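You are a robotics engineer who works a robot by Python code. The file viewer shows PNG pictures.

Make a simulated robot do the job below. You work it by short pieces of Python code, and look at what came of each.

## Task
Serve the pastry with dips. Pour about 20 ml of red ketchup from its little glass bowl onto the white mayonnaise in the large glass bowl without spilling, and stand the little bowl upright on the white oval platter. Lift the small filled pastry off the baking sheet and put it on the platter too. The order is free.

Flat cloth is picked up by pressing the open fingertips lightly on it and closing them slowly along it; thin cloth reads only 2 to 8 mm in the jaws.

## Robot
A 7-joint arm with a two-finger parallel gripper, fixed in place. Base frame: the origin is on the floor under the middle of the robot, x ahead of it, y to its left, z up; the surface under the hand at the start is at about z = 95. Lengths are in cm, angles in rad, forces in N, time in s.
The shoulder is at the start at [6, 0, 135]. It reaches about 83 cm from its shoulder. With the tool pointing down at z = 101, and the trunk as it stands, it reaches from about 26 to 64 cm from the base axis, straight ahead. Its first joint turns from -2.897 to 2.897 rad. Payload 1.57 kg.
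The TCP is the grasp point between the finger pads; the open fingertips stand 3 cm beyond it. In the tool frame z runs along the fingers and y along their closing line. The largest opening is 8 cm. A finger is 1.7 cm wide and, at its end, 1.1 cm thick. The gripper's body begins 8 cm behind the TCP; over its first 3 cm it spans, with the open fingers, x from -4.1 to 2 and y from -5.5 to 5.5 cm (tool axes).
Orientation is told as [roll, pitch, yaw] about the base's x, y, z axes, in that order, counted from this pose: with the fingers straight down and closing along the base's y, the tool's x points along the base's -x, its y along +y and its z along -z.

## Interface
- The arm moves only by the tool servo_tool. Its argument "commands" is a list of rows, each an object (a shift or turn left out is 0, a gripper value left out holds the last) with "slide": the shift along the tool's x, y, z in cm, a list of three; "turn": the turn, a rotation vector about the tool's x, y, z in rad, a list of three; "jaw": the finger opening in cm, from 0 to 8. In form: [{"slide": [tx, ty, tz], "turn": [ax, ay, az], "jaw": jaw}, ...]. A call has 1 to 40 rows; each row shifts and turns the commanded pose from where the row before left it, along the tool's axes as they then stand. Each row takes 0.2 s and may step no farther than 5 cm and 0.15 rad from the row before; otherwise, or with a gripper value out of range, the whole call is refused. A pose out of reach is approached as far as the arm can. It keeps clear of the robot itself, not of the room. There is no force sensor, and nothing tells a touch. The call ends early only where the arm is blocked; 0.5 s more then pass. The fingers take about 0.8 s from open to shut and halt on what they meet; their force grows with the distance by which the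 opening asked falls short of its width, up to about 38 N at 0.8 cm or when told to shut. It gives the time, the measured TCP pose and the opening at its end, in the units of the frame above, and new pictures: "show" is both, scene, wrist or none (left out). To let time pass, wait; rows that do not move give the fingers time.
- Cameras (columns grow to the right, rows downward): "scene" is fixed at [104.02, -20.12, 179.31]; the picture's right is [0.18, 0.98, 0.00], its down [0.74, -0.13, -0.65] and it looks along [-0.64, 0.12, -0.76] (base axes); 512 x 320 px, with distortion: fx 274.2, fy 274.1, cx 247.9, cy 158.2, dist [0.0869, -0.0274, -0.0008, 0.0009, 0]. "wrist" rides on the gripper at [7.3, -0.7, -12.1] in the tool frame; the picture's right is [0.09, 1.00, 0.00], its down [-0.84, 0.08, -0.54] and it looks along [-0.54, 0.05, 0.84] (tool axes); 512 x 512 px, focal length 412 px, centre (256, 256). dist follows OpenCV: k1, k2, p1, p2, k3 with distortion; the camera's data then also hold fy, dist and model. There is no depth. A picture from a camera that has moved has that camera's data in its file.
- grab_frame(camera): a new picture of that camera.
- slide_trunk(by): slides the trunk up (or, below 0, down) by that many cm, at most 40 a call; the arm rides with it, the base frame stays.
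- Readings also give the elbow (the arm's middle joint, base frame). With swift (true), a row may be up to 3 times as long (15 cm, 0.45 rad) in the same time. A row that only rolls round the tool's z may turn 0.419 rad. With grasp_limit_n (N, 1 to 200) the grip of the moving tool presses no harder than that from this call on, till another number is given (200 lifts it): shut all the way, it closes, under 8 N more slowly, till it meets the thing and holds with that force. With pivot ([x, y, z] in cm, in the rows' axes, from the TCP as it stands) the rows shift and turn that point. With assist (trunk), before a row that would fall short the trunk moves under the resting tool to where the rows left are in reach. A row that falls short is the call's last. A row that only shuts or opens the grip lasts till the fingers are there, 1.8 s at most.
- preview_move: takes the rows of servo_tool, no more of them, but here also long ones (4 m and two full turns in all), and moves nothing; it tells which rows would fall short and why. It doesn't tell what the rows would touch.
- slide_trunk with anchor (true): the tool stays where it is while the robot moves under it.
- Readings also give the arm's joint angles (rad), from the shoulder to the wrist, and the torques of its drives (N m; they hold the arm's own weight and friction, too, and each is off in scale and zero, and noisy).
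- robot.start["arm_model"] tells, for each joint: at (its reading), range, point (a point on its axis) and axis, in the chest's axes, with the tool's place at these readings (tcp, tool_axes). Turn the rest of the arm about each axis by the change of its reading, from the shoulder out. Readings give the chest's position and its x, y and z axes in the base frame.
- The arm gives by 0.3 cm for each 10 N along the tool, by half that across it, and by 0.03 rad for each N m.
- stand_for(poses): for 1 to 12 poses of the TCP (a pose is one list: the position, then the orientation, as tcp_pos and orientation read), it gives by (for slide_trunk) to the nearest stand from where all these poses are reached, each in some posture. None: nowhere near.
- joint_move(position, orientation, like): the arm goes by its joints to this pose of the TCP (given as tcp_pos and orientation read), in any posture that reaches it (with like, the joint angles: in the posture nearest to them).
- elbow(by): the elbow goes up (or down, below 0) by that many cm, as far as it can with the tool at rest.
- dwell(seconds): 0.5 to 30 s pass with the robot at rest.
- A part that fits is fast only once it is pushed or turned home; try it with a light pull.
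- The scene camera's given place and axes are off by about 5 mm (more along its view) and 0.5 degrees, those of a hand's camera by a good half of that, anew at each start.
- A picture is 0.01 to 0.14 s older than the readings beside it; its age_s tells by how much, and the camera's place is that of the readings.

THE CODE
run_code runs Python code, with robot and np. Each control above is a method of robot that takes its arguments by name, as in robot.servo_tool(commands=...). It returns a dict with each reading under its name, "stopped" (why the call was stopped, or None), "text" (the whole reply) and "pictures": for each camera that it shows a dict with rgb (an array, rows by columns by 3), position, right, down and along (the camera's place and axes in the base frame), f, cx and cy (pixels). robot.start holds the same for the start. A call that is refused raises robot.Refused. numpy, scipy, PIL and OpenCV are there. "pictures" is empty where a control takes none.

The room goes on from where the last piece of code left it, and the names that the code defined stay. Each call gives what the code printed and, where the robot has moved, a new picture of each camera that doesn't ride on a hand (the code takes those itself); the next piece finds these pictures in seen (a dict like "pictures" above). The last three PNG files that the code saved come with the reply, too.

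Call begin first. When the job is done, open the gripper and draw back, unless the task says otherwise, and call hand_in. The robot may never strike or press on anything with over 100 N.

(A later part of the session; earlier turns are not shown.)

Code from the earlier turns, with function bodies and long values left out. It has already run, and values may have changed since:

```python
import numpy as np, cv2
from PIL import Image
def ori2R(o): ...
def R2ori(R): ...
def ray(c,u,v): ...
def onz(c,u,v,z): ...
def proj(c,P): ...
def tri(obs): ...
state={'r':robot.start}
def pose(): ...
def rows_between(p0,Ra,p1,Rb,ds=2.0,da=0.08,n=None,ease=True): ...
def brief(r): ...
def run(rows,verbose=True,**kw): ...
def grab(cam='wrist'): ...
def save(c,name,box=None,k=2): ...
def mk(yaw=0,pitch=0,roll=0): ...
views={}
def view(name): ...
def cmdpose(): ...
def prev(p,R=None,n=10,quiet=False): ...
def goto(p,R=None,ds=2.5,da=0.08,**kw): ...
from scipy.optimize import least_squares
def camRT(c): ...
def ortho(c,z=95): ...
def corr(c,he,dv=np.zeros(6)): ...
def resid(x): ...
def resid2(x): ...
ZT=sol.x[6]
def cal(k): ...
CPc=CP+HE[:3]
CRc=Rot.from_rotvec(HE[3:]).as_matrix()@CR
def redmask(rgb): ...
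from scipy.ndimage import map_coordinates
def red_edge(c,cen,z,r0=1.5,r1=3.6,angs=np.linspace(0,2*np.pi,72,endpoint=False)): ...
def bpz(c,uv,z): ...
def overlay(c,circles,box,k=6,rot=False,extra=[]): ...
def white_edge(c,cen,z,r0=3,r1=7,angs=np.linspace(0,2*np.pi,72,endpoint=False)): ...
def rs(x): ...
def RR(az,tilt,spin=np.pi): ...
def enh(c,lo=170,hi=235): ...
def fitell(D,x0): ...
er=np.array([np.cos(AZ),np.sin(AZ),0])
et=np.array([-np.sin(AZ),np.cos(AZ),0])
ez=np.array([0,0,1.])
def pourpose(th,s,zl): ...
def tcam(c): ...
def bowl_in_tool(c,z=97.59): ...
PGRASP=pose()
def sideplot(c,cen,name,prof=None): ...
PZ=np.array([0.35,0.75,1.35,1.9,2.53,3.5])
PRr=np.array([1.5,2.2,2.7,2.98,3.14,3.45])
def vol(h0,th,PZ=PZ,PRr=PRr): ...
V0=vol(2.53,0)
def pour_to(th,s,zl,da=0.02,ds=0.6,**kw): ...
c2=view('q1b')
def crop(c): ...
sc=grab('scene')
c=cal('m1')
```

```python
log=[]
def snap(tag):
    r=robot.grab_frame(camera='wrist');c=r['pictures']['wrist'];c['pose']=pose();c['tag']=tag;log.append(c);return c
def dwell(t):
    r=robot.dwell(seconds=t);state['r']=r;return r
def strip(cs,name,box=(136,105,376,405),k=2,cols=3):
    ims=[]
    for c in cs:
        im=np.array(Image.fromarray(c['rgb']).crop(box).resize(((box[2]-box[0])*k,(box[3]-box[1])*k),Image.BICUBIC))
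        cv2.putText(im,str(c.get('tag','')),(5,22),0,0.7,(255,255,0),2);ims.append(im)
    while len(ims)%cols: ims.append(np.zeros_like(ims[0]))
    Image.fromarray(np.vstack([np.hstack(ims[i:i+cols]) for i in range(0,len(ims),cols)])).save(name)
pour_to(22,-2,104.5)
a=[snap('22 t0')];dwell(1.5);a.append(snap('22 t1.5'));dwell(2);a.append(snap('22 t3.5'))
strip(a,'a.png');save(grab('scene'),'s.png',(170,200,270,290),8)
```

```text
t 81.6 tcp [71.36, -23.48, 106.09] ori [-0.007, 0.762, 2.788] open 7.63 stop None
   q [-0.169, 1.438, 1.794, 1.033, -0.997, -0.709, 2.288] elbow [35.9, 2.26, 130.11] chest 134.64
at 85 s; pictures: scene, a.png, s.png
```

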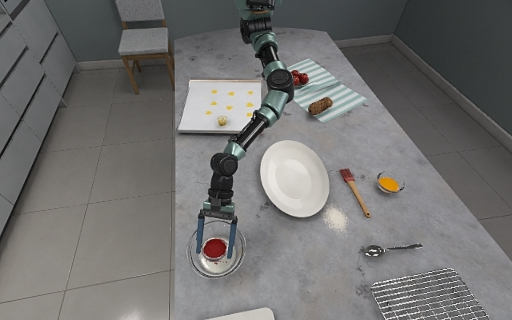

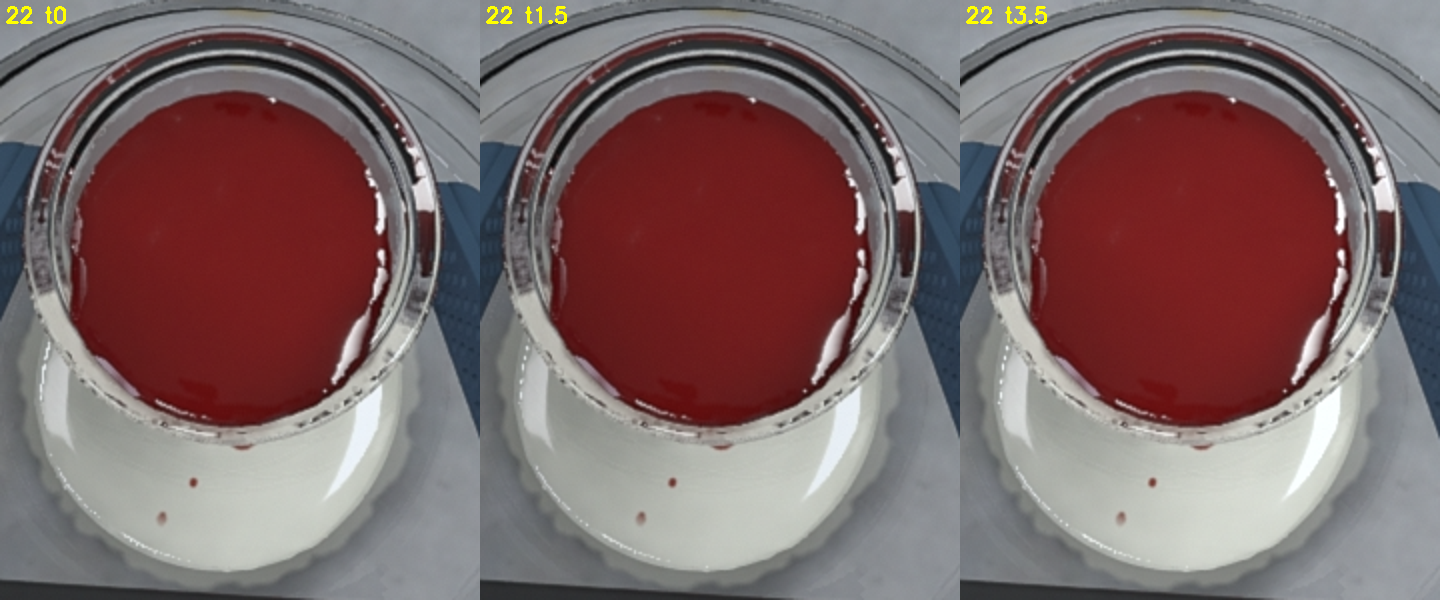

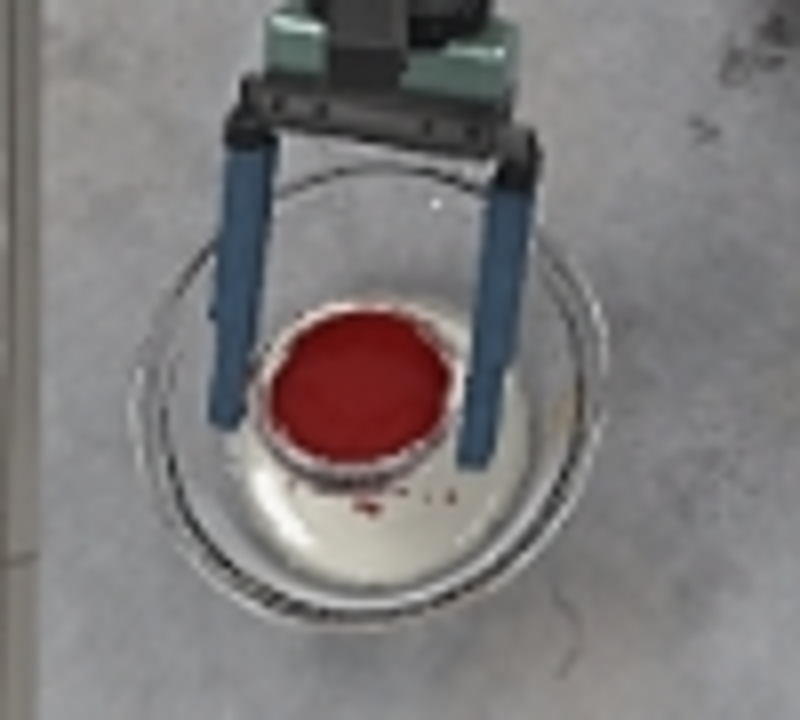

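```python
pour_to(27,-1.5,104,da=0.012)
a=[snap('27 t0')];dwell(1.5);a.append(snap('27 t1.5'));dwell(2);a.append(snap('27 t3.5'))
strip(a,'a.png');save(grab('scene'),'s.png',(170,200,270,290),8)
```

```text
t 87.6 tcp [71.35, -23.71, 105.72] ori [-0.01, 0.855, 2.789] open 7.63 stop None
   q [-0.194, 1.428, 1.836, 1.086, -0.82, -0.641, 2.115] elbow [35.47, 2.85, 129.19] chest 134.54
at 91 s; pictures: scene, a.png, s.png
```

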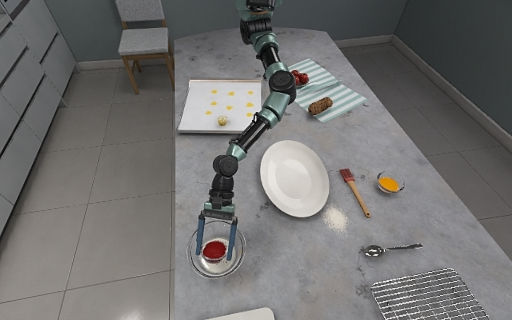

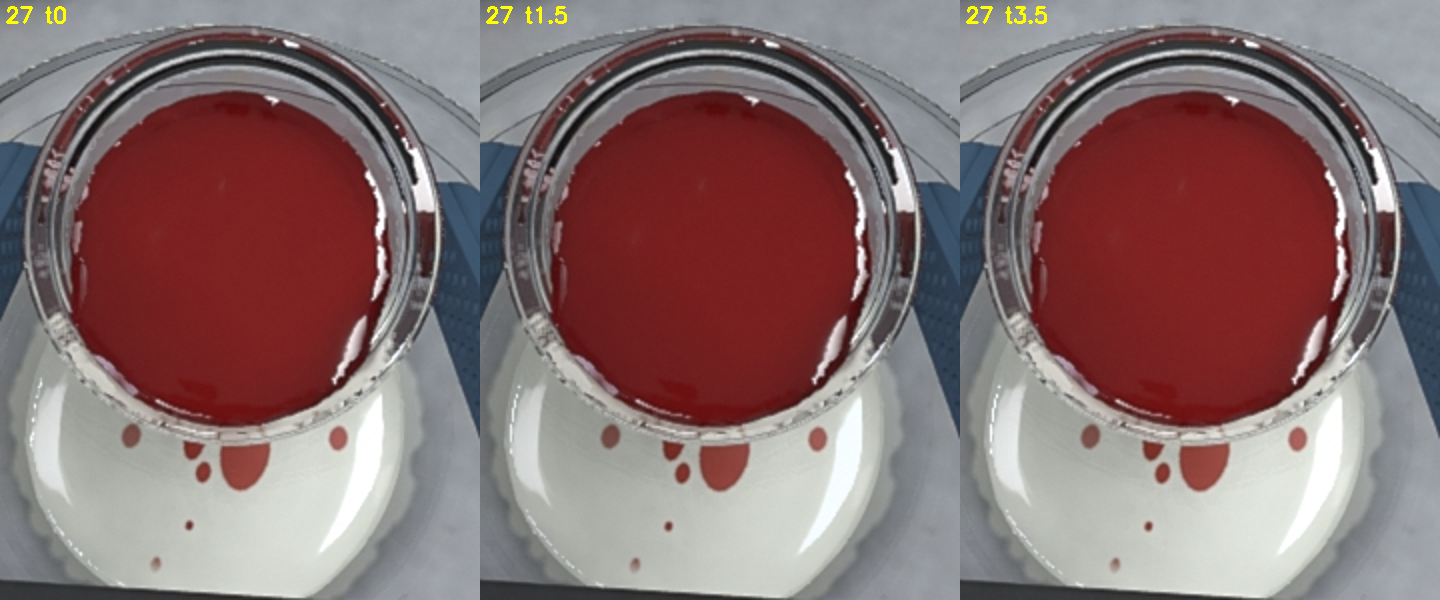

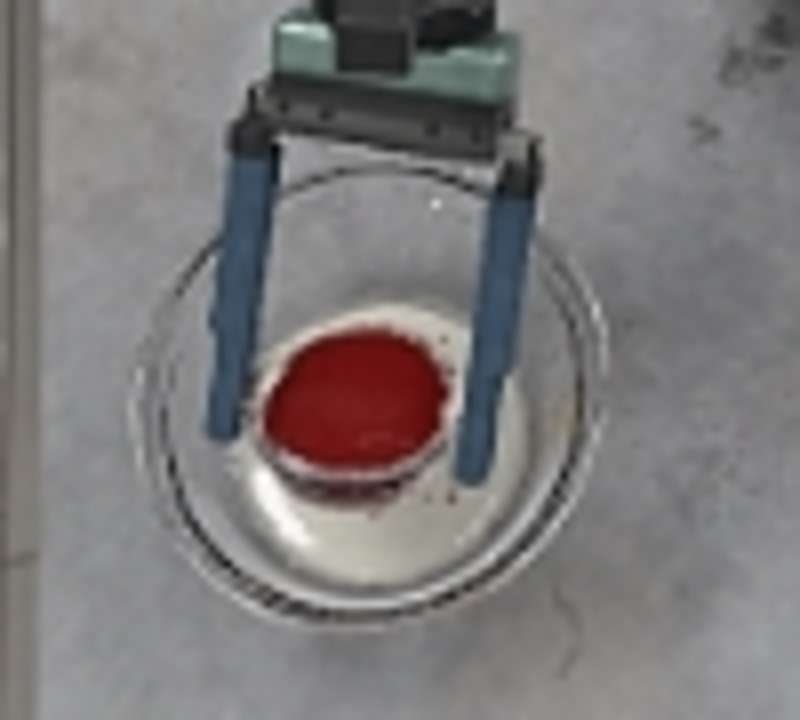

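```python
pour_to(31,-1.5,104,da=0.012)
a=[snap('31 t0')];dwell(1.5);a.append(snap('31 t1.5'));dwell(2);a.append(snap('31 t3.5'))
strip(a,'a.png');save(grab('scene'),'s.png',(170,200,270,290),8)
```

```text
t 93.0 tcp [71.48, -23.74, 105.93] ori [-0.007, 0.92, 2.792] open 7.63 stop None
   q [-0.23, 1.4, 1.826, 1.148, -0.653, -0.635, 1.995] elbow [35.15, 3.86, 128.49] chest 134.54
at 98 s; pictures: scene, a.png, s.png
```

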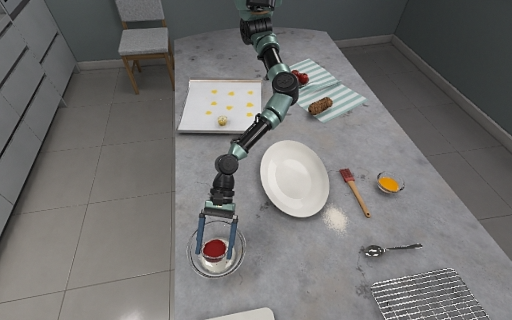

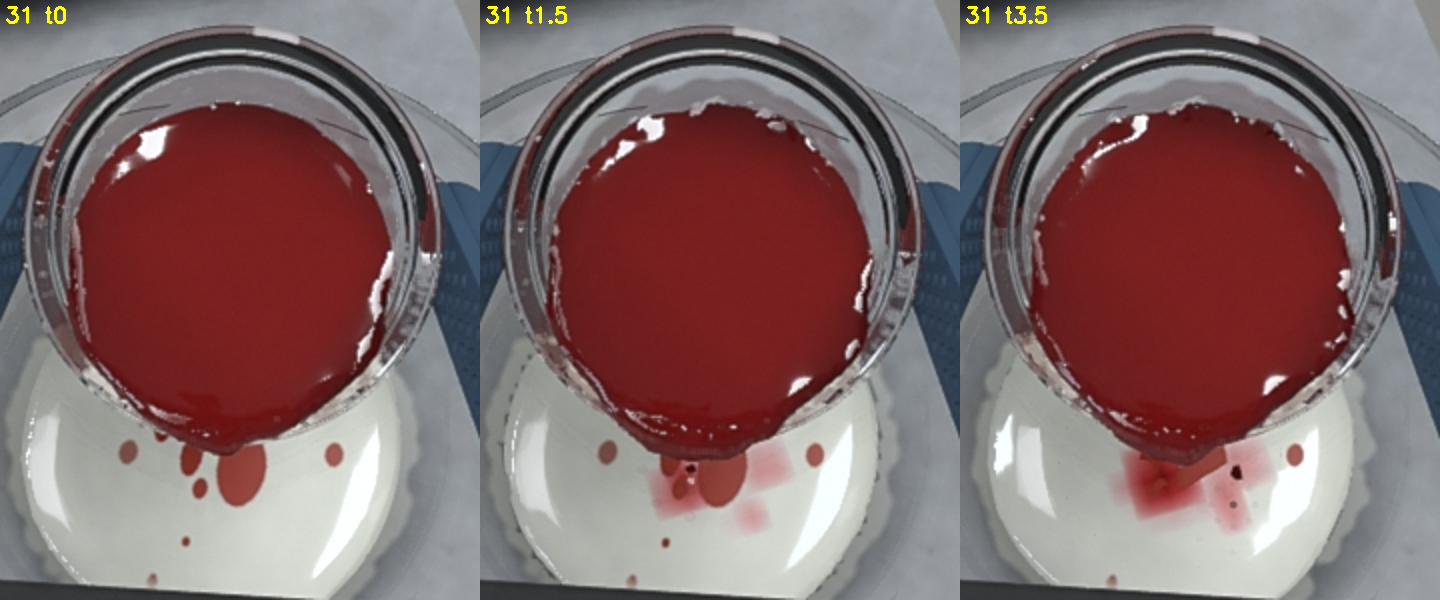

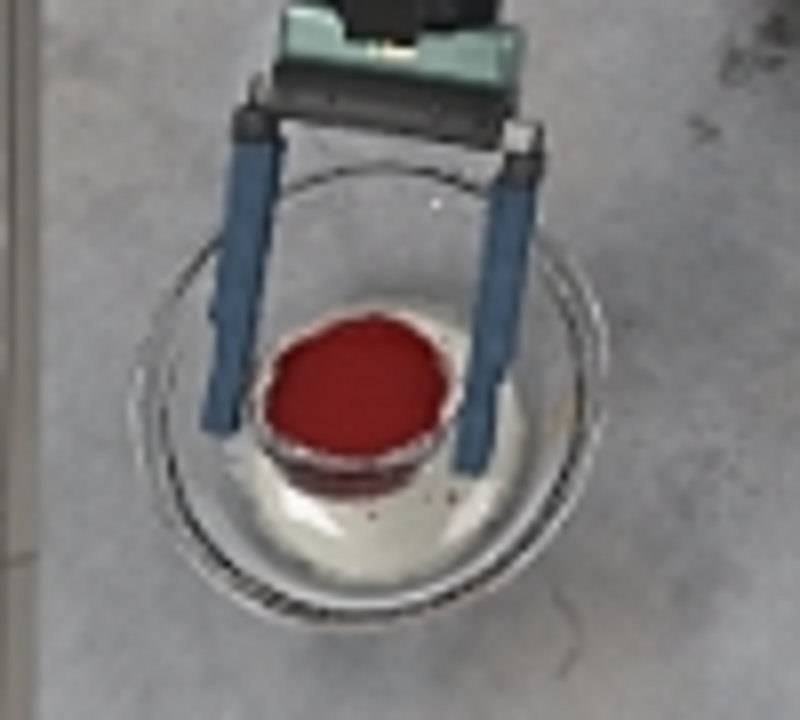

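```python
# bowl frame in the tool frame: X toward far side, Y, Z up; origin at bowl's foot
Rg=PGRASP[1]
RB=Rg.T@np.c_[er,et,ez]; OB=np.array([-0.03,0,1.1])-RB[:,2]*(98.2-ZT)
bcam=dict(position=RB.T@(CPc-OB),right=RB.T@CRc[:,0],down=RB.T@CRc[:,1],along=RB.T@CRc[:,2],f=412.,cx=255.5,cy=255.5)
print(bcam['position'])
def contact(c,angs=np.radians(np.arange(-180,180,5))):
    f=c['rgb'].astype(float); m=(f[...,0]-f[...,1])/(f[...,0]+f[...,1]+10)
    zz=np.linspace(0.35,3.5,250);rr=np.interp(zz,PZ,PRr);out=[]
    for a in angs:
        uv=proj(bcam,np.c_[rr*np.cos(a),rr*np.sin(a),zz]);v=map_coordinates(m,[uv[:,1],uv[:,0]],order=1)
        idx=np.where(v>0.35)[0]
        if len(idx)==0: continue
        # outermost point of the main red run (gaps by highlights bridged)
        i=idx[0]
        for j in idx[1:]:
            if j-i>25 and zz[i]>2.0: break
            i=j
        out.append((a,rr[i],zz[i]))
    return np.array(out)
def est(c,plot=None):
    o=contact(c);ok=o[:,2]<3.4;a,r,z=o[ok].T
    f=least_squares(lambda x:x[0]-x[1]*r*np.cos(a)+x[2]*r*np.sin(a)-z,[2.5,0,0],loss='soft_l1',f_scale=0.05)
    h,t,t2=f.x;sl=np.degrees(np.arctan(np.hypot(t,t2)))
    print(c.get('tag'),'h0 %.2f slope %.1f rms %.2f V %.1f'%(h,sl,np.std(f.fun),vol(h,sl)));return o
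import matplotlib;matplotlib.use('Agg')
```

```text
[ 1.76  0.5  18.62]
Traceback (most recent call last):
  File "code26", line 26, in <module>
    import matplotlib;matplotlib.use('Agg')
    ^^^^^^^^^^^^^^^^^
ModuleNotFoundError: No module named 'matplotlib'
at 98 s; pictures: none, as the robot has not moved
```

```python
views['q0']['tag']='0';views['q1b']['tag']='12'
snap('31 now')
def plotc(cs,name):
    im=np.full((700,1100,3),255,np.uint8)
    for z in np.arange(0.5,3.6,0.5):
        y=int(700-z*190);cv2.line(im,(0,y),(1100,y),(220,220,220),1);cv2.putText(im,str(z),(0,y),0,0.5,(0,0,0),1)
    cols=[(0,0,0),(255,0,0),(0,160,0),(0,0,255),(255,140,0),(200,0,200),(0,180,180),(120,120,0)]
    for i,c in enumerate(cs):
        o=est(c);pts=np.c_[550+o[:,0]*165,700-o[:,2]*190].astype(np.int32);cv2.polylines(im,[pts],False,cols[i%8],2);cv2.putText(im,c['tag'],(60,500+i*22),0,0.6,cols[i%8],2)
    Image.fromarray(im).save(name)
plotc([views['q0'],views['q1b'],log[2],log[6],log[7],log[8],log[-1]],'a.png')
save(log[-1],'b.png',(106,105,406,405),3)
```

```text
0 h0 2.45 slope 1.3 rms 0.12 V 45.7
12 h0 2.42 slope 5.7 rms 0.16 V 44.8
22 t3.5 h0 2.31 slope 16.8 rms 0.20 V 42.8
31 t0 h0 2.11 slope 19.1 rms 0.16 V 37.3
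31 t1.5 h0 2.19 slope 24.2 rms 0.23 V 40.7
31 t3.5 h0 2.11 slope 21.8 rms 0.21 V 37.9
31 now h0 2.15 slope 25.7 rms 0.25 V 40.1
at 102 s; pictures: a.png, b.png
```

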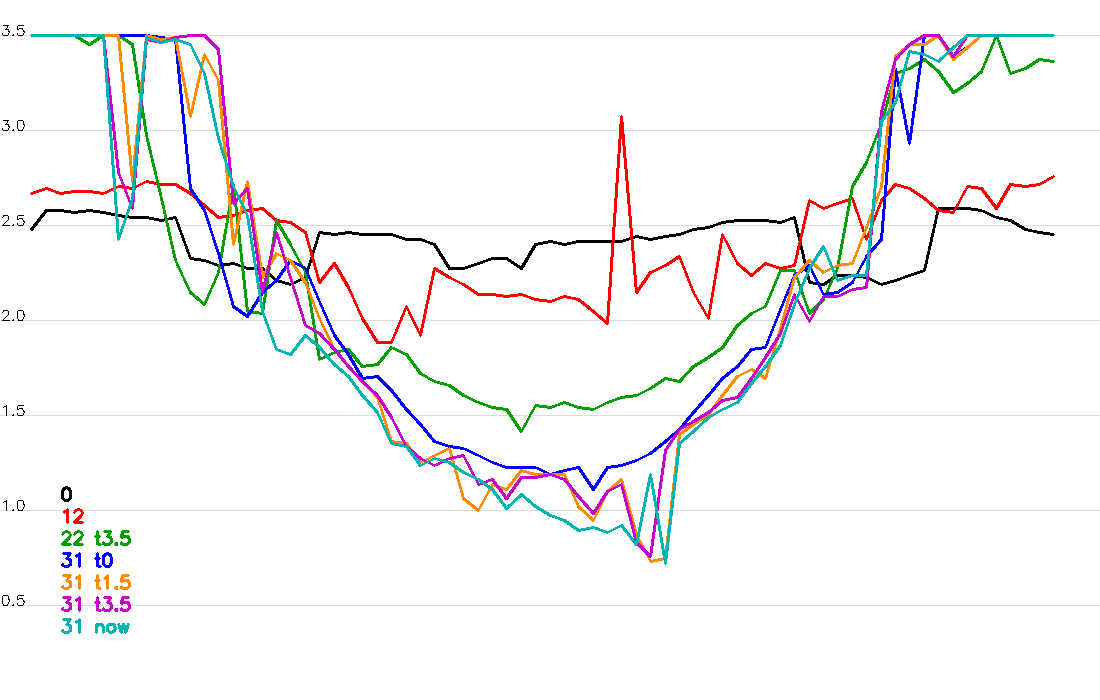

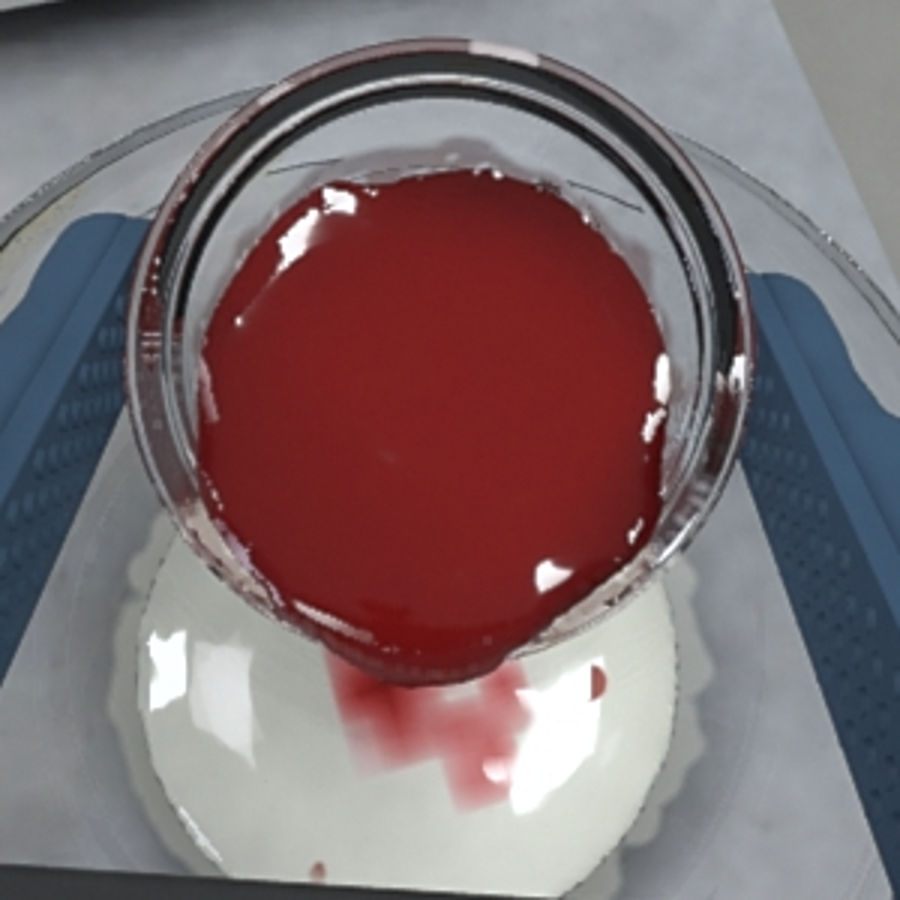

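```python
a=[snap('31 late')]
pour_to(35,-1.2,104,da=0.02)
for i in range(4):
    a.append(snap('35 t%.1f'%state['r']['time']));dwell(0.8)
a.append(snap('35 t%.1f'%state['r']['time']))
pour_to(15,-2,104.5,da=0.07)
a.append(snap('15'))
pour_to(0,-4,105.5,da=0.04)
a.append(snap('0a'));dwell(4);a.append(snap('0b'))
strip(a,'a.png');save(grab('scene'),'s.png',(170,200,270,290),8)
for c in a: est(c)
```

```text
t 105.1 tcp [71.65, -23.59, 106.22] ori [-0.003, 0.995, 2.794] open 7.63 stop None
   q [-0.258, 1.354, 1.799, 1.178, -0.471, -0.623, 1.892] elbow [34.83, 4.87, 127.26] chest 134.54
t 109.9 tcp [71.53, -23.58, 105.71] ori [-0.001, 0.642, 2.792] open 7.63 stop None
   q [-0.084, 1.459, 1.778, 0.86, -1.253, -0.777, 2.52] elbow [36.12, -0.37, 130.52] chest 134.54
t 112.9 tcp [69.69, -22.87, 105.9] ori [0.0, 0.384, 2.792] open 7.63 stop None
   q [0.11, 1.457, 1.649, 0.468, -1.492, -1.061, 2.88] elbow [35.39, -6.18, 130.83] chest 134.54
31 late h0 2.15 slope 27.5 rms 0.20 V 40.4
35 t105.1 h0 2.10 slope 26.0 rms 0.22 V 38.6
35 t105.9 h0 2.10 slope 26.5 rms 0.21 V 38.8
35 t106.7 h0 2.10 slope 26.1 rms 0.22 V 38.7
35 t107.5 h0 2.10 slope 26.1 rms 0.22 V 38.7
35 t108.3 h0 2.10 slope 26.1 rms 0.22 V 38.7
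15 h0 2.21 slope 18.6 rms 0.18 V 40.0
0a h0 2.35 slope 3.1 rms 0.14 V 42.6
0b h0 2.34 slope 2.4 rms 0.15 V 42.4
at 117 s; pictures: scene, a.png, s.png
```

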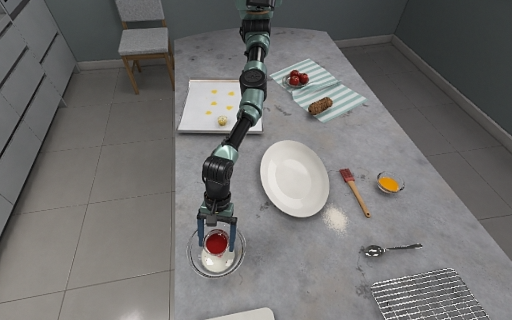

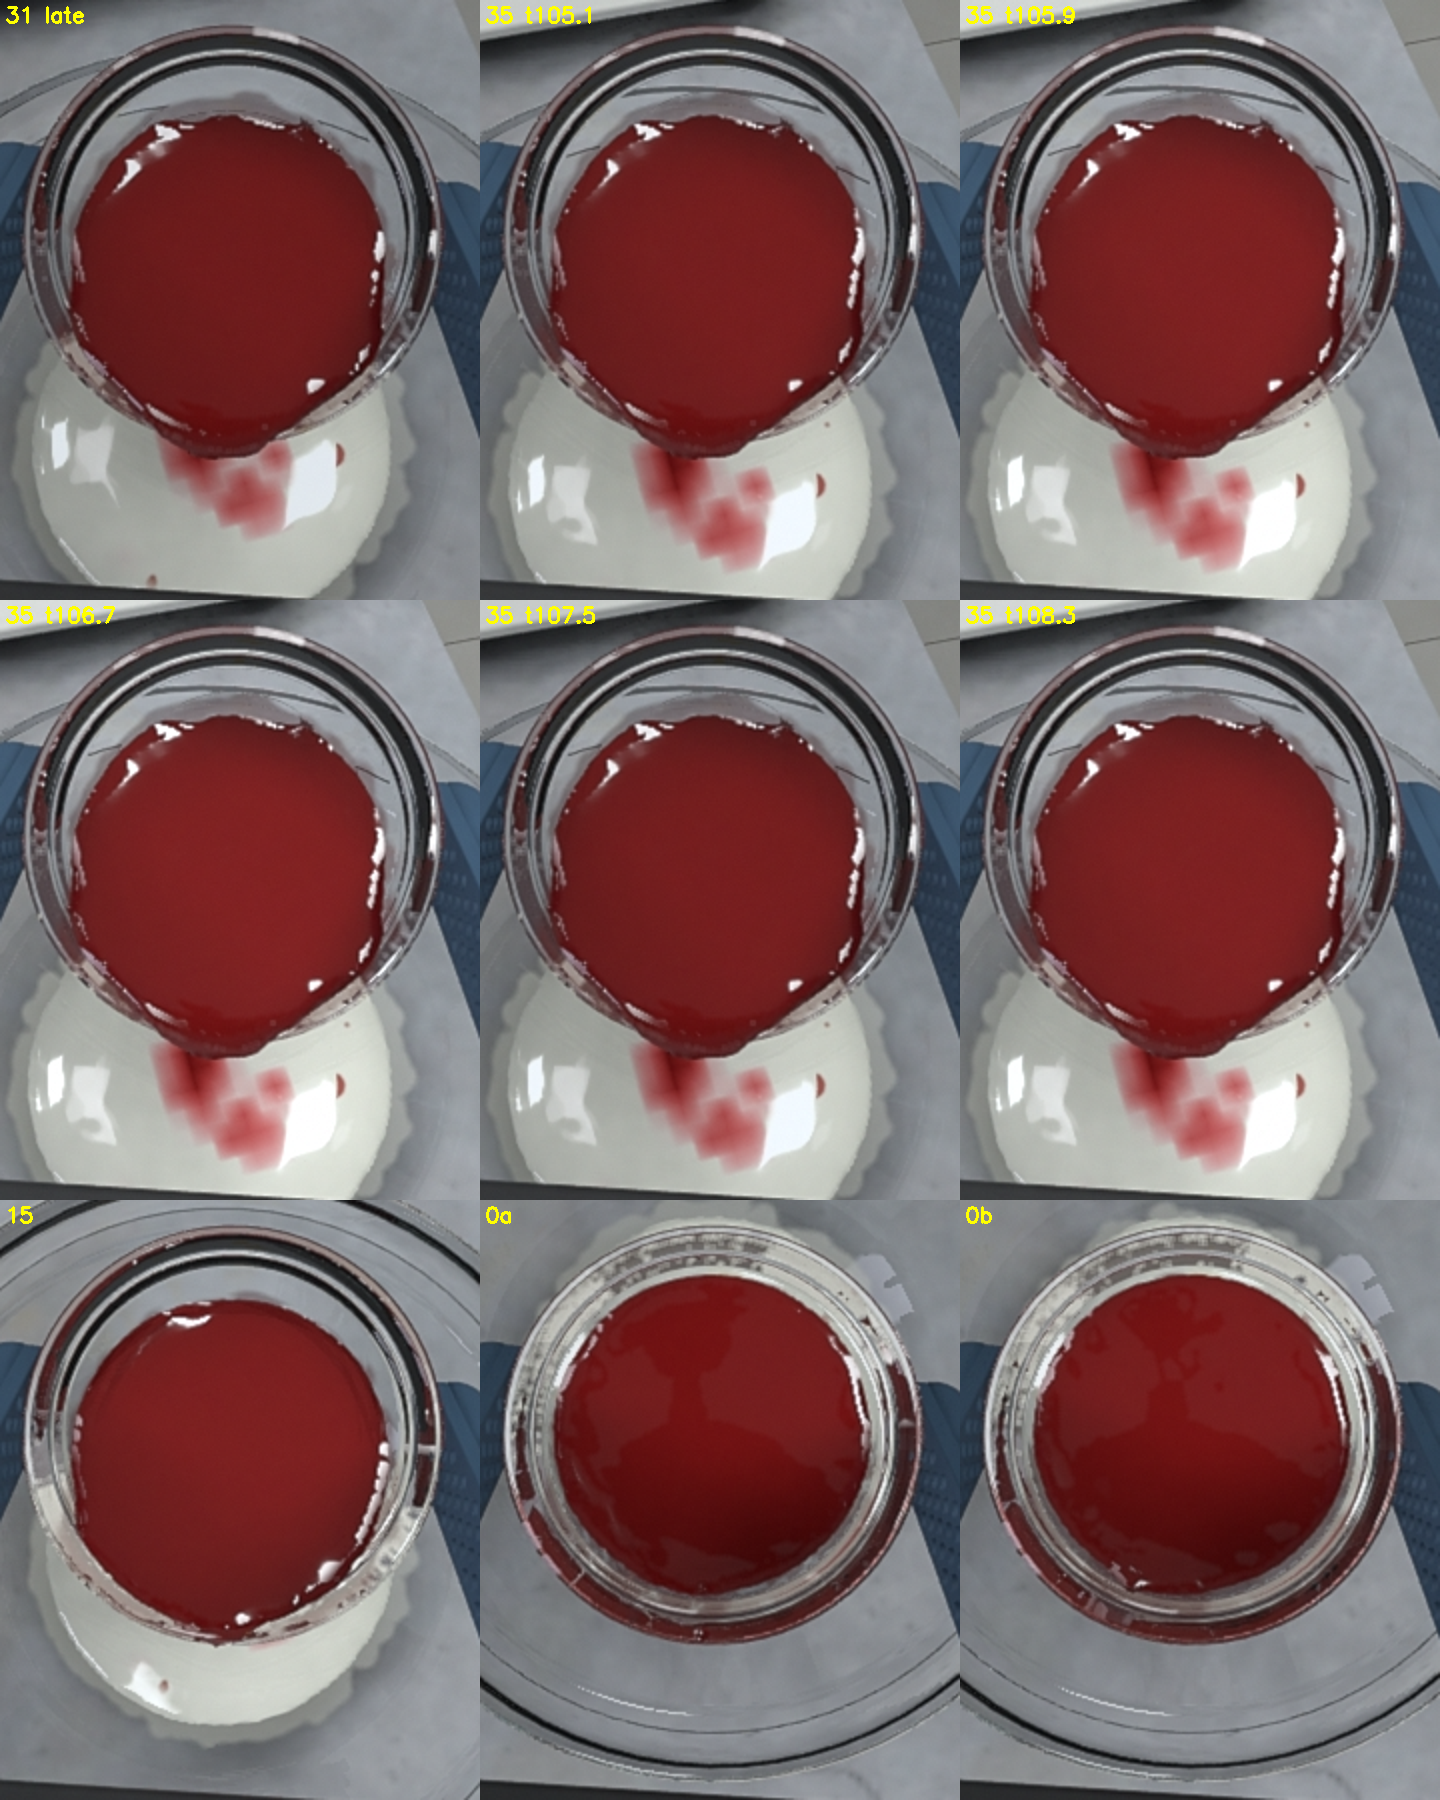

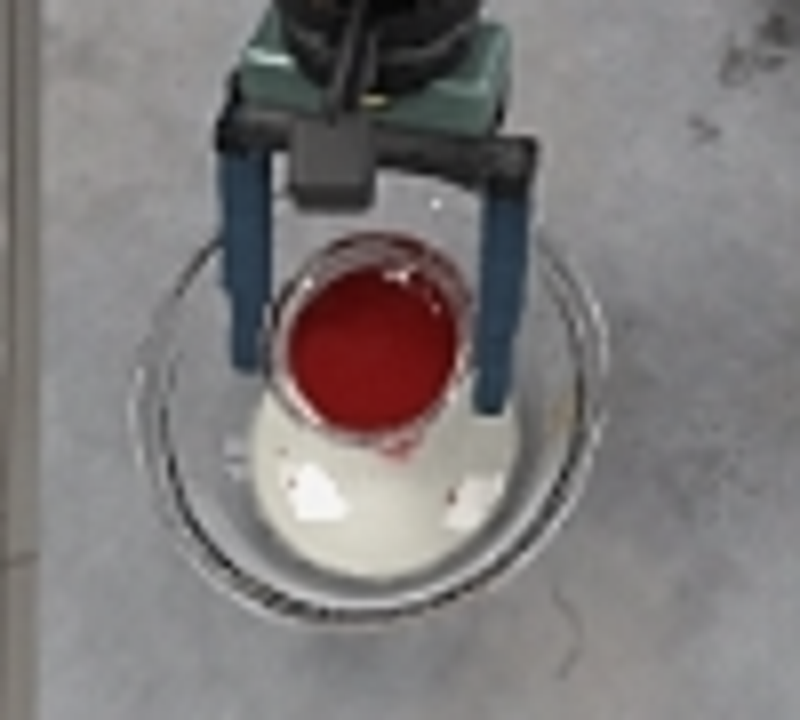

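```python
from scipy.optimize import brentq
def contact(c,angs=np.radians(np.arange(-180,180,2.5))):
    f=c['rgb'].astype(float)
    zz=np.linspace(0.35,3.5,400);rr=np.interp(zz,PZ,PRr);out=[]
    for a in angs:
        uv=proj(bcam,np.c_[rr*np.cos(a),rr*np.sin(a),zz])
        R_=map_coordinates(f[...,0],[uv[:,1],uv[:,0]],order=1);G=map_coordinates(f[...,1],[uv[:,1],uv[:,0]],order=1)
        m=(R_-G)/(R_+G+10)
        if m[0]<0.3: continue
        i=np.argmax(m<0.3) if (m<0.3).any() else len(m)-1
        hl=np.max(R_[i:i+25]-G[i:i+25]*0)>215 or (m[min(i+30,399):i+60]>0.3).any()
        out.append((a,rr[i],zz[i],hl))
    return np.array(out)
def est(c,draw=False):
    o=contact(c);ok=(o[:,2]<3.4)&(o[:,3]==0);a,r,z,_=o[ok].T
    f=least_squares(lambda x:x[0]-x[1]*r*np.cos(a)+x[2]*r*np.sin(a)-z,[2.5,0,0],loss='cauchy',f_scale=0.06)
    h,t,t2=f.x;sl=np.degrees(np.arctan(np.hypot(t,t2)))
    print(c.get('tag'),'n %d h0 %.2f slope %.1f mad %.2f V %.1f'%(ok.sum(),h,sl,np.median(abs(f.fun)),vol(h,sl)))
    if draw:
        P=np.c_[r*np.cos(a),r*np.sin(a),z]
        return overlay(dict(bcam,rgb=c['rgb']),[],(140,110,370,340),3,False,[(P,(0,255,0))])
    return o
dwell(3);snap('0c')
views['g6']['tag']='g6'
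ims=[est(c,True) for c in (views['g6'],views['q0'],views['q1b'],log[-1])]
Image.fromarray(np.vstack([np.hstack(ims[:2]),np.hstack(ims[2:])])).save('a.png')
for de,hd in((0,0.7),(3,0.54),(6,0.37)):
    print(de,hd,[(th,round(V0-vol(3.5+hd/np.cos(np.radians(th-de))-3.5*np.tan(np.radians(th-de)),th-de),1)) for th in (31,36,38,40,42,44,46)])
```

```text
g6 n 123 h0 2.53 slope 1.5 mad 0.03 V 48.1
0 n 78 h0 2.43 slope 3.4 mad 0.03 V 45.2
12 n 121 h0 2.44 slope 5.5 mad 0.06 V 45.5
0c n 126 h0 2.38 slope 2.3 mad 0.03 V 43.5
0 0.7 [(31, np.float64(5.8)), (36, np.float64(13.8)), (38, np.float64(16.7)), (40, np.float64(19.5)), (42, np.float64(22.2)), (44, np.float64(24.6)), (46, np.float64(26.8))]
3 0.54 [(31, np.float64(5.2)), (36, np.float64(13.5)), (38, np.float64(16.5)), (40, np.float64(19.5)), (42, np.float64(22.2)), (44, np.float64(24.8)), (46, np.float64(27.1))]
6 0.37 [(31, np.float64(4.9)), (36, np.float64(13.4)), (38, np.float64(16.6)), (40, np.float64(19.6)), (42, np.float64(22.5)), (44, np.float64(25.1)), (46, np.float64(27.6))]
at 120 s; pictures: scene, a.png
```

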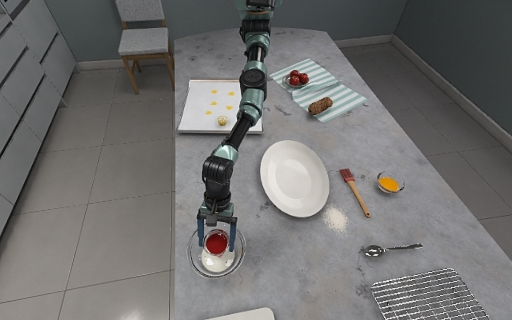

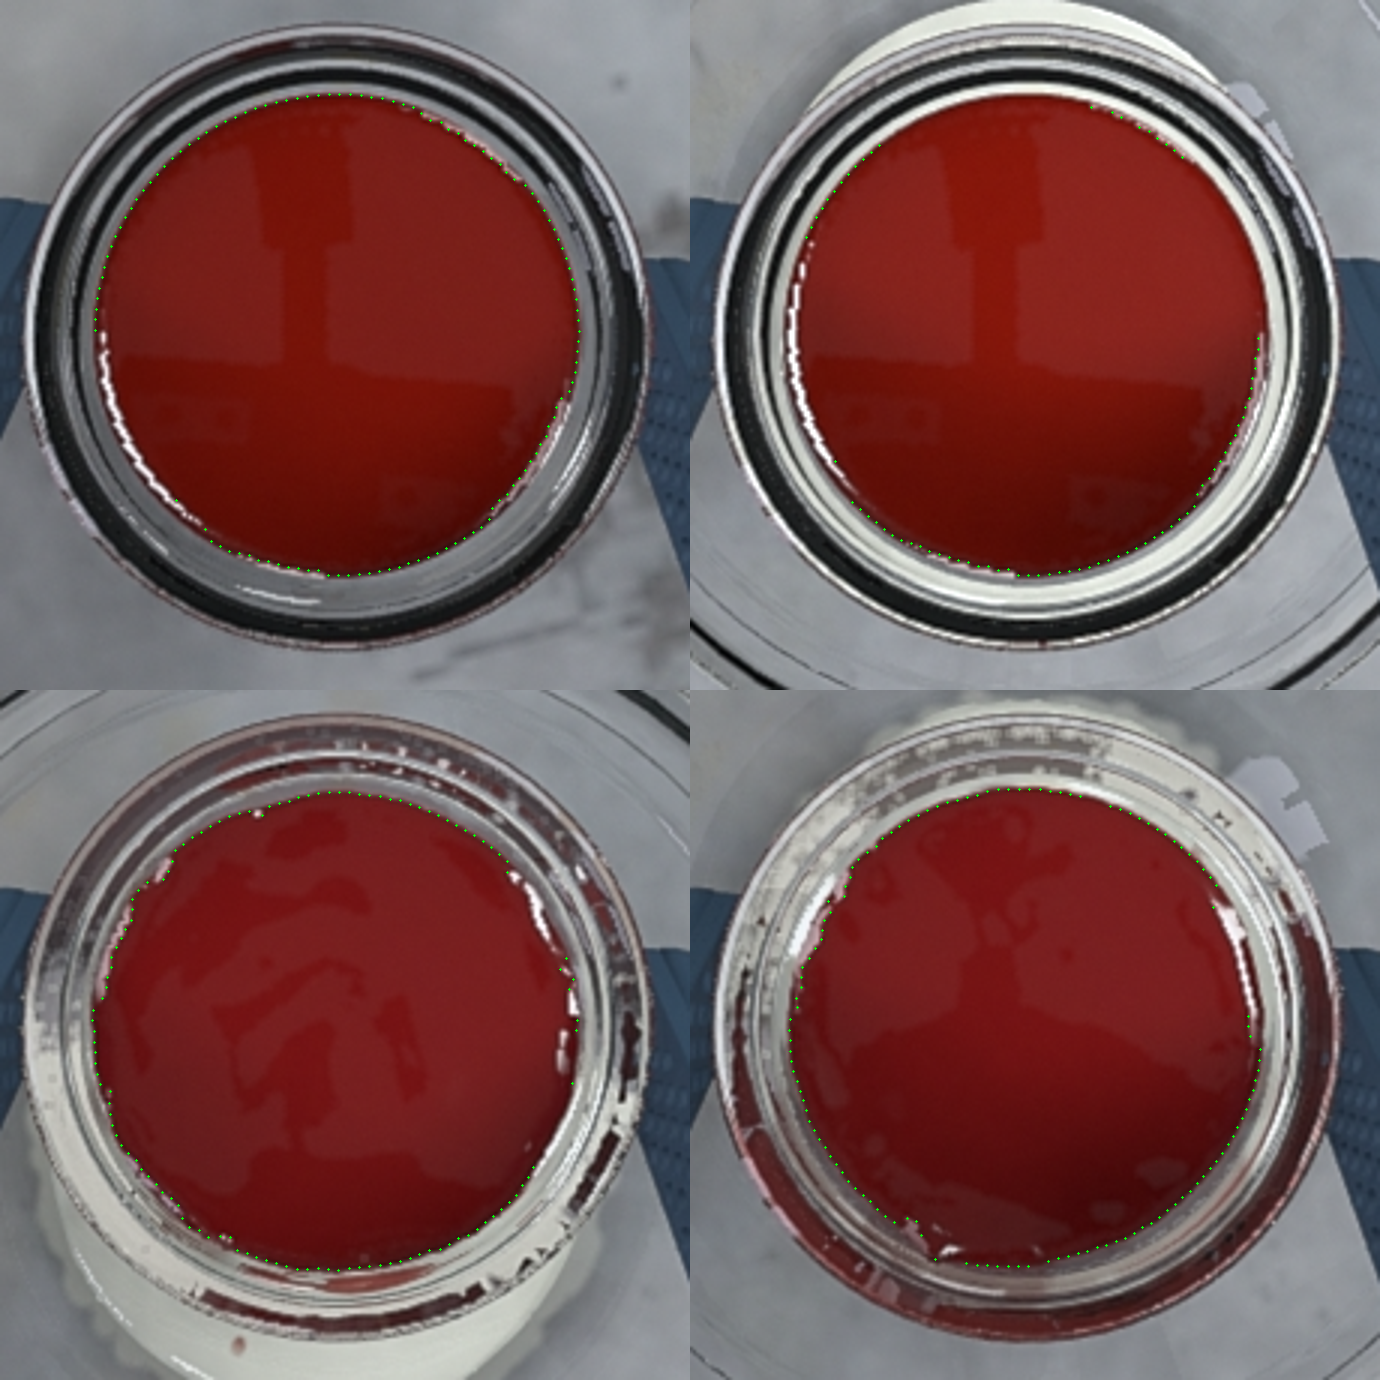

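```python
pour_to(18,-2,104.3,da=0.04)
pour_to(39,-1.0,104,da=0.03)
a=[]
for i in range(7):
    a.append(snap('39 t%.1f'%state['r']['time']));dwell(1.0)
a.append(snap('39 t%.1f'%state['r']['time']));sc=grab('scene')
pour_to(15,-2,104.5,da=0.06)
pour_to(0,-4,105.5,da=0.04)
dwell(4);a.append(snap('0d'))
strip(a,'a.png');save(sc,'s.png',(170,200,270,290),8)
for c in a:
    try: est(c)
    except Exception as e: print(e)
```

```text
t 122.9 tcp [71.37, -23.65, 105.72] ori [-0.005, 0.697, 2.788] open 7.63 stop None
   q [-0.113, 1.457, 1.829, 0.93, -1.168, -0.714, 2.407] elbow [36.2, 0.36, 130.99] chest 135.15
t 127.1 tcp [71.64, -23.61, 106.31] ori [-0.006, 1.062, 2.789] open 7.62 stop None
   q [-0.274, 1.34, 1.826, 1.204, -0.309, -0.609, 1.752] elbow [34.49, 5.07, 126.86] chest 134.68
t 137.8 tcp [71.31, -23.58, 105.7] ori [-0.003, 0.649, 2.793] open 7.61 stop None
   q [-0.079, 1.487, 1.852, 0.873, -1.295, -0.742, 2.482] elbow [36.1, -0.46, 130.97] chest 134.68
t 140.3 tcp [69.67, -23.1, 105.99] ori [-0.005, 0.382, 2.789] open 7.61 stop None
   q [0.129, 1.468, 1.707, 0.438, -1.553, -1.049, 2.894] elbow [35.14, -6.77, 130.97] chest 134.68
39 t127.1 n 76 h0 2.01 slope 32.7 mad 0.05 V 37.7
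39 t128.5 n 78 h0 1.97 slope 35.0 mad 0.05 V 37.3
39 t129.9 n 63 h0 1.92 slope 36.1 mad 0.05 V 36.4
39 t131.3 n 88 h0 1.88 slope 36.5 mad 0.06 V 35.6
39 t132.6 n 91 h0 1.83 slope 35.4 mad 0.07 V 34.4
39 t133.6 n 75 h0 1.86 slope 35.0 mad 0.05 V 34.9
39 t134.6 n 88 h0 1.84 slope 35.4 mad 0.07 V 34.6
39 t135.6 n 95 h0 1.84 slope 35.7 mad 0.07 V 34.5
0d n 119 h0 2.04 slope 2.4 mad 0.03 V 33.6
at 144 s; pictures: scene, a.png, s.png
```

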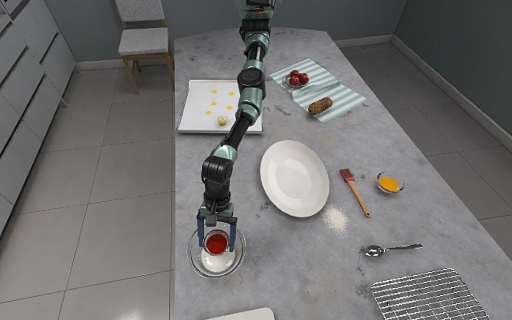

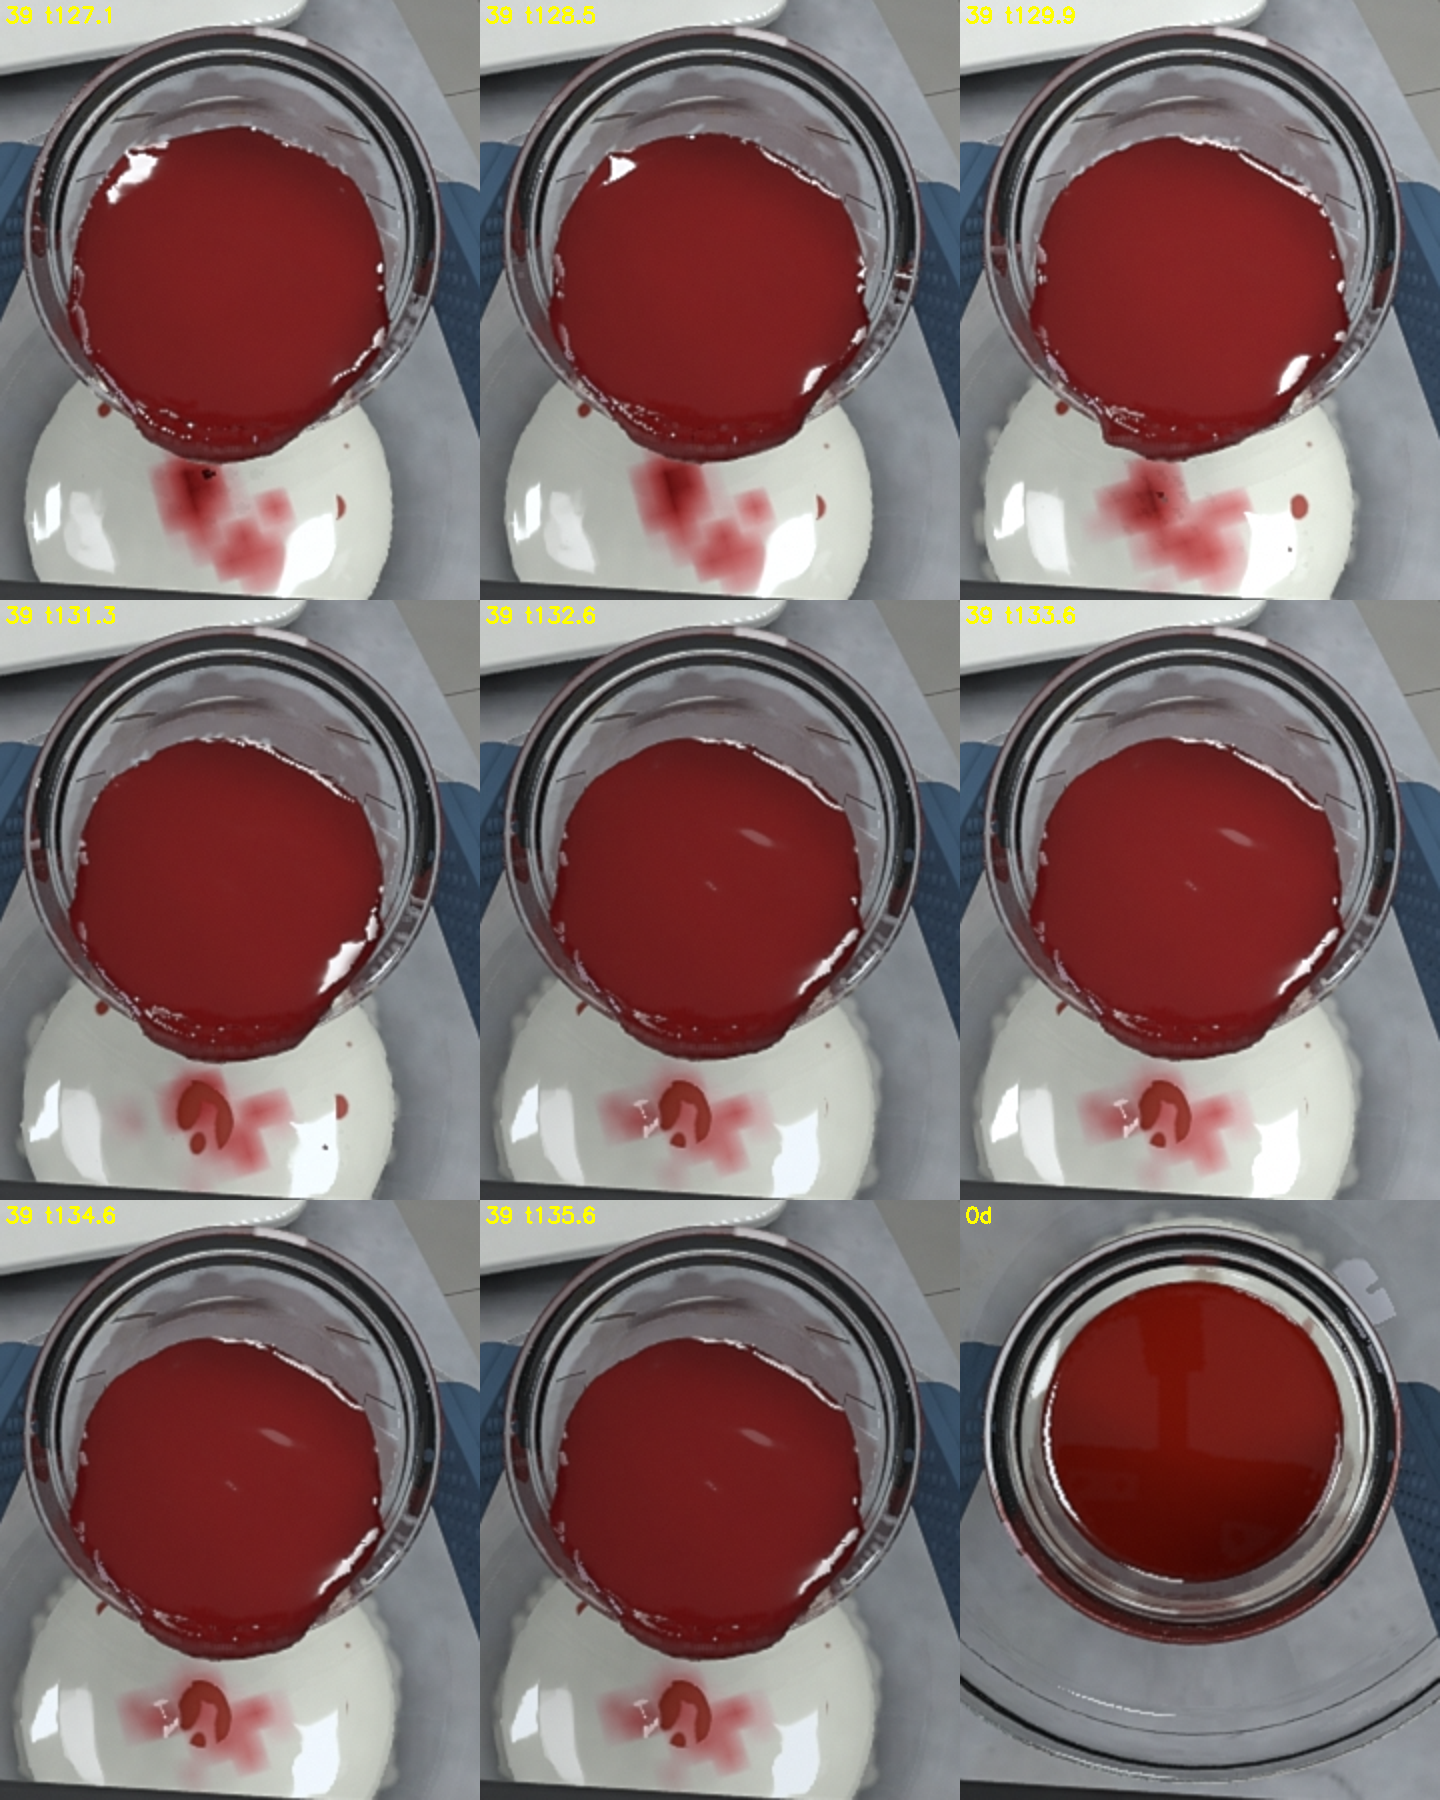

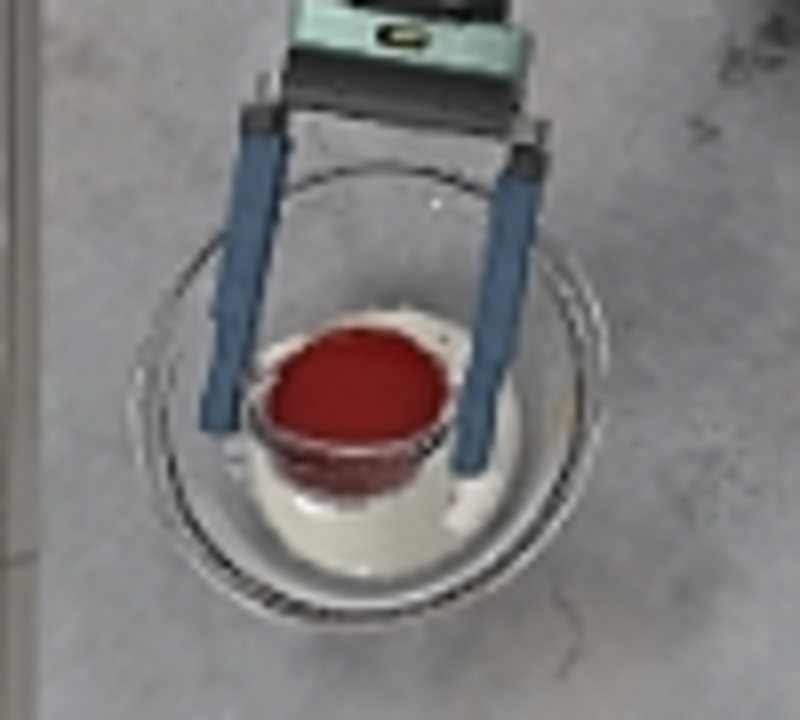

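```python
def precise(c,h_guess,draw=False):
    f=c['rgb'].astype(float);G=f[...,1];Rr=f[...,0]
    r0=np.interp(h_guess,PZ,PRr);pts=[]
    for a in np.radians(np.arange(0,360,2)):
        rr=np.linspace(r0-0.35,r0+0.3,131);uv=proj(bcam,np.c_[rr*np.cos(a),rr*np.sin(a),np.full(131,h_guess)])
        g=map_coordinates(G,[uv[:,1],uv[:,0]],order=3);r_=map_coordinates(Rr,[uv[:,1],uv[:,0]],order=1)
        base=np.median(g[:25]);i=np.argmax(g>base+25)
        if i<25 or i>105: continue
        top=np.median(g[i+14:i+24]);pk=g[i:i+24].max()
        if pk>top+25 or top<base+45 or (r_-g)[i+14:i+24].max()>30: continue
        th=(base+top)/2;j=np.argmax(g>th);t=(th-g[j-1])/(g[j]-g[j-1]);pts.append(uv[j-1]+t*(uv[j]-uv[j-1]))
    pts=np.array(pts);P=bpz(bcam,pts,2.53)[:,:2]
    fit=least_squares(lambda x:np.linalg.norm(P-x[:2],axis=1)-x[2],[0,0,3],loss='cauchy',f_scale=0.01)
    rho=fit.x[2];Z=bcam['position'][2]
    print(c.get('tag'),len(pts),'centre',np.round(fit.x[:2],3).tolist(),'apparent r %.3f'%rho,'mad %.3f'%np.median(abs(fit.fun)))
    if draw: return overlay(dict(bcam,rgb=c['rgb']),[],(140,110,370,340),3,False,[(bpz(bcam,pts,2.53),(0,255,0))])
    return fit.x
ims=[precise(views['g6'],2.53,True),precise(views['q0'],2.53,True),precise(log[-1],2.1,True),precise(snap('0e'),2.1,True)]
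Image.fromarray(np.vstack([np.hstack(ims[:2]),np.hstack(ims[2:])])).save('a.png')
x0_=precise(views['q0'],2.53);x1_=precise(log[-1],2.1)
def out_ml(rho,rho0,sl):
    Z=bcam['position'][2]-2.53
    d=brentq(lambda d:(rho0-sl*d)*Z/(Z+d)-rho,-1,2);r1=rho0-sl*d
    return round(d,3),round(np.pi*d*(rho0**2+rho0*r1+r1**2)/3,1)
for sl in (0.2,0.25,0.3,0.35): print(sl,out_ml(x1_[2],x0_[2],sl))
```

```text
g6 136 centre [-0.045, 0.012] apparent r 3.173 mad 0.004
0 134 centre [-0.044, 0.012] apparent r 3.170 mad 0.004
0d 143 centre [0.004, 0.021] apparent r 2.961 mad 0.005
0e 136 centre [0.004, 0.021] apparent r 2.961 mad 0.005
0 134 centre [-0.044, 0.012] apparent r 3.170 mad 0.004
0e 136 centre [0.004, 0.021] apparent r 2.961 mad 0.005
0.2 (0.544, np.float64(16.6))
0.25 (0.481, np.float64(14.6))
0.3 (0.431, np.float64(13.1))
0.35 (0.391, np.float64(11.8))
at 144 s; pictures: a.png
```

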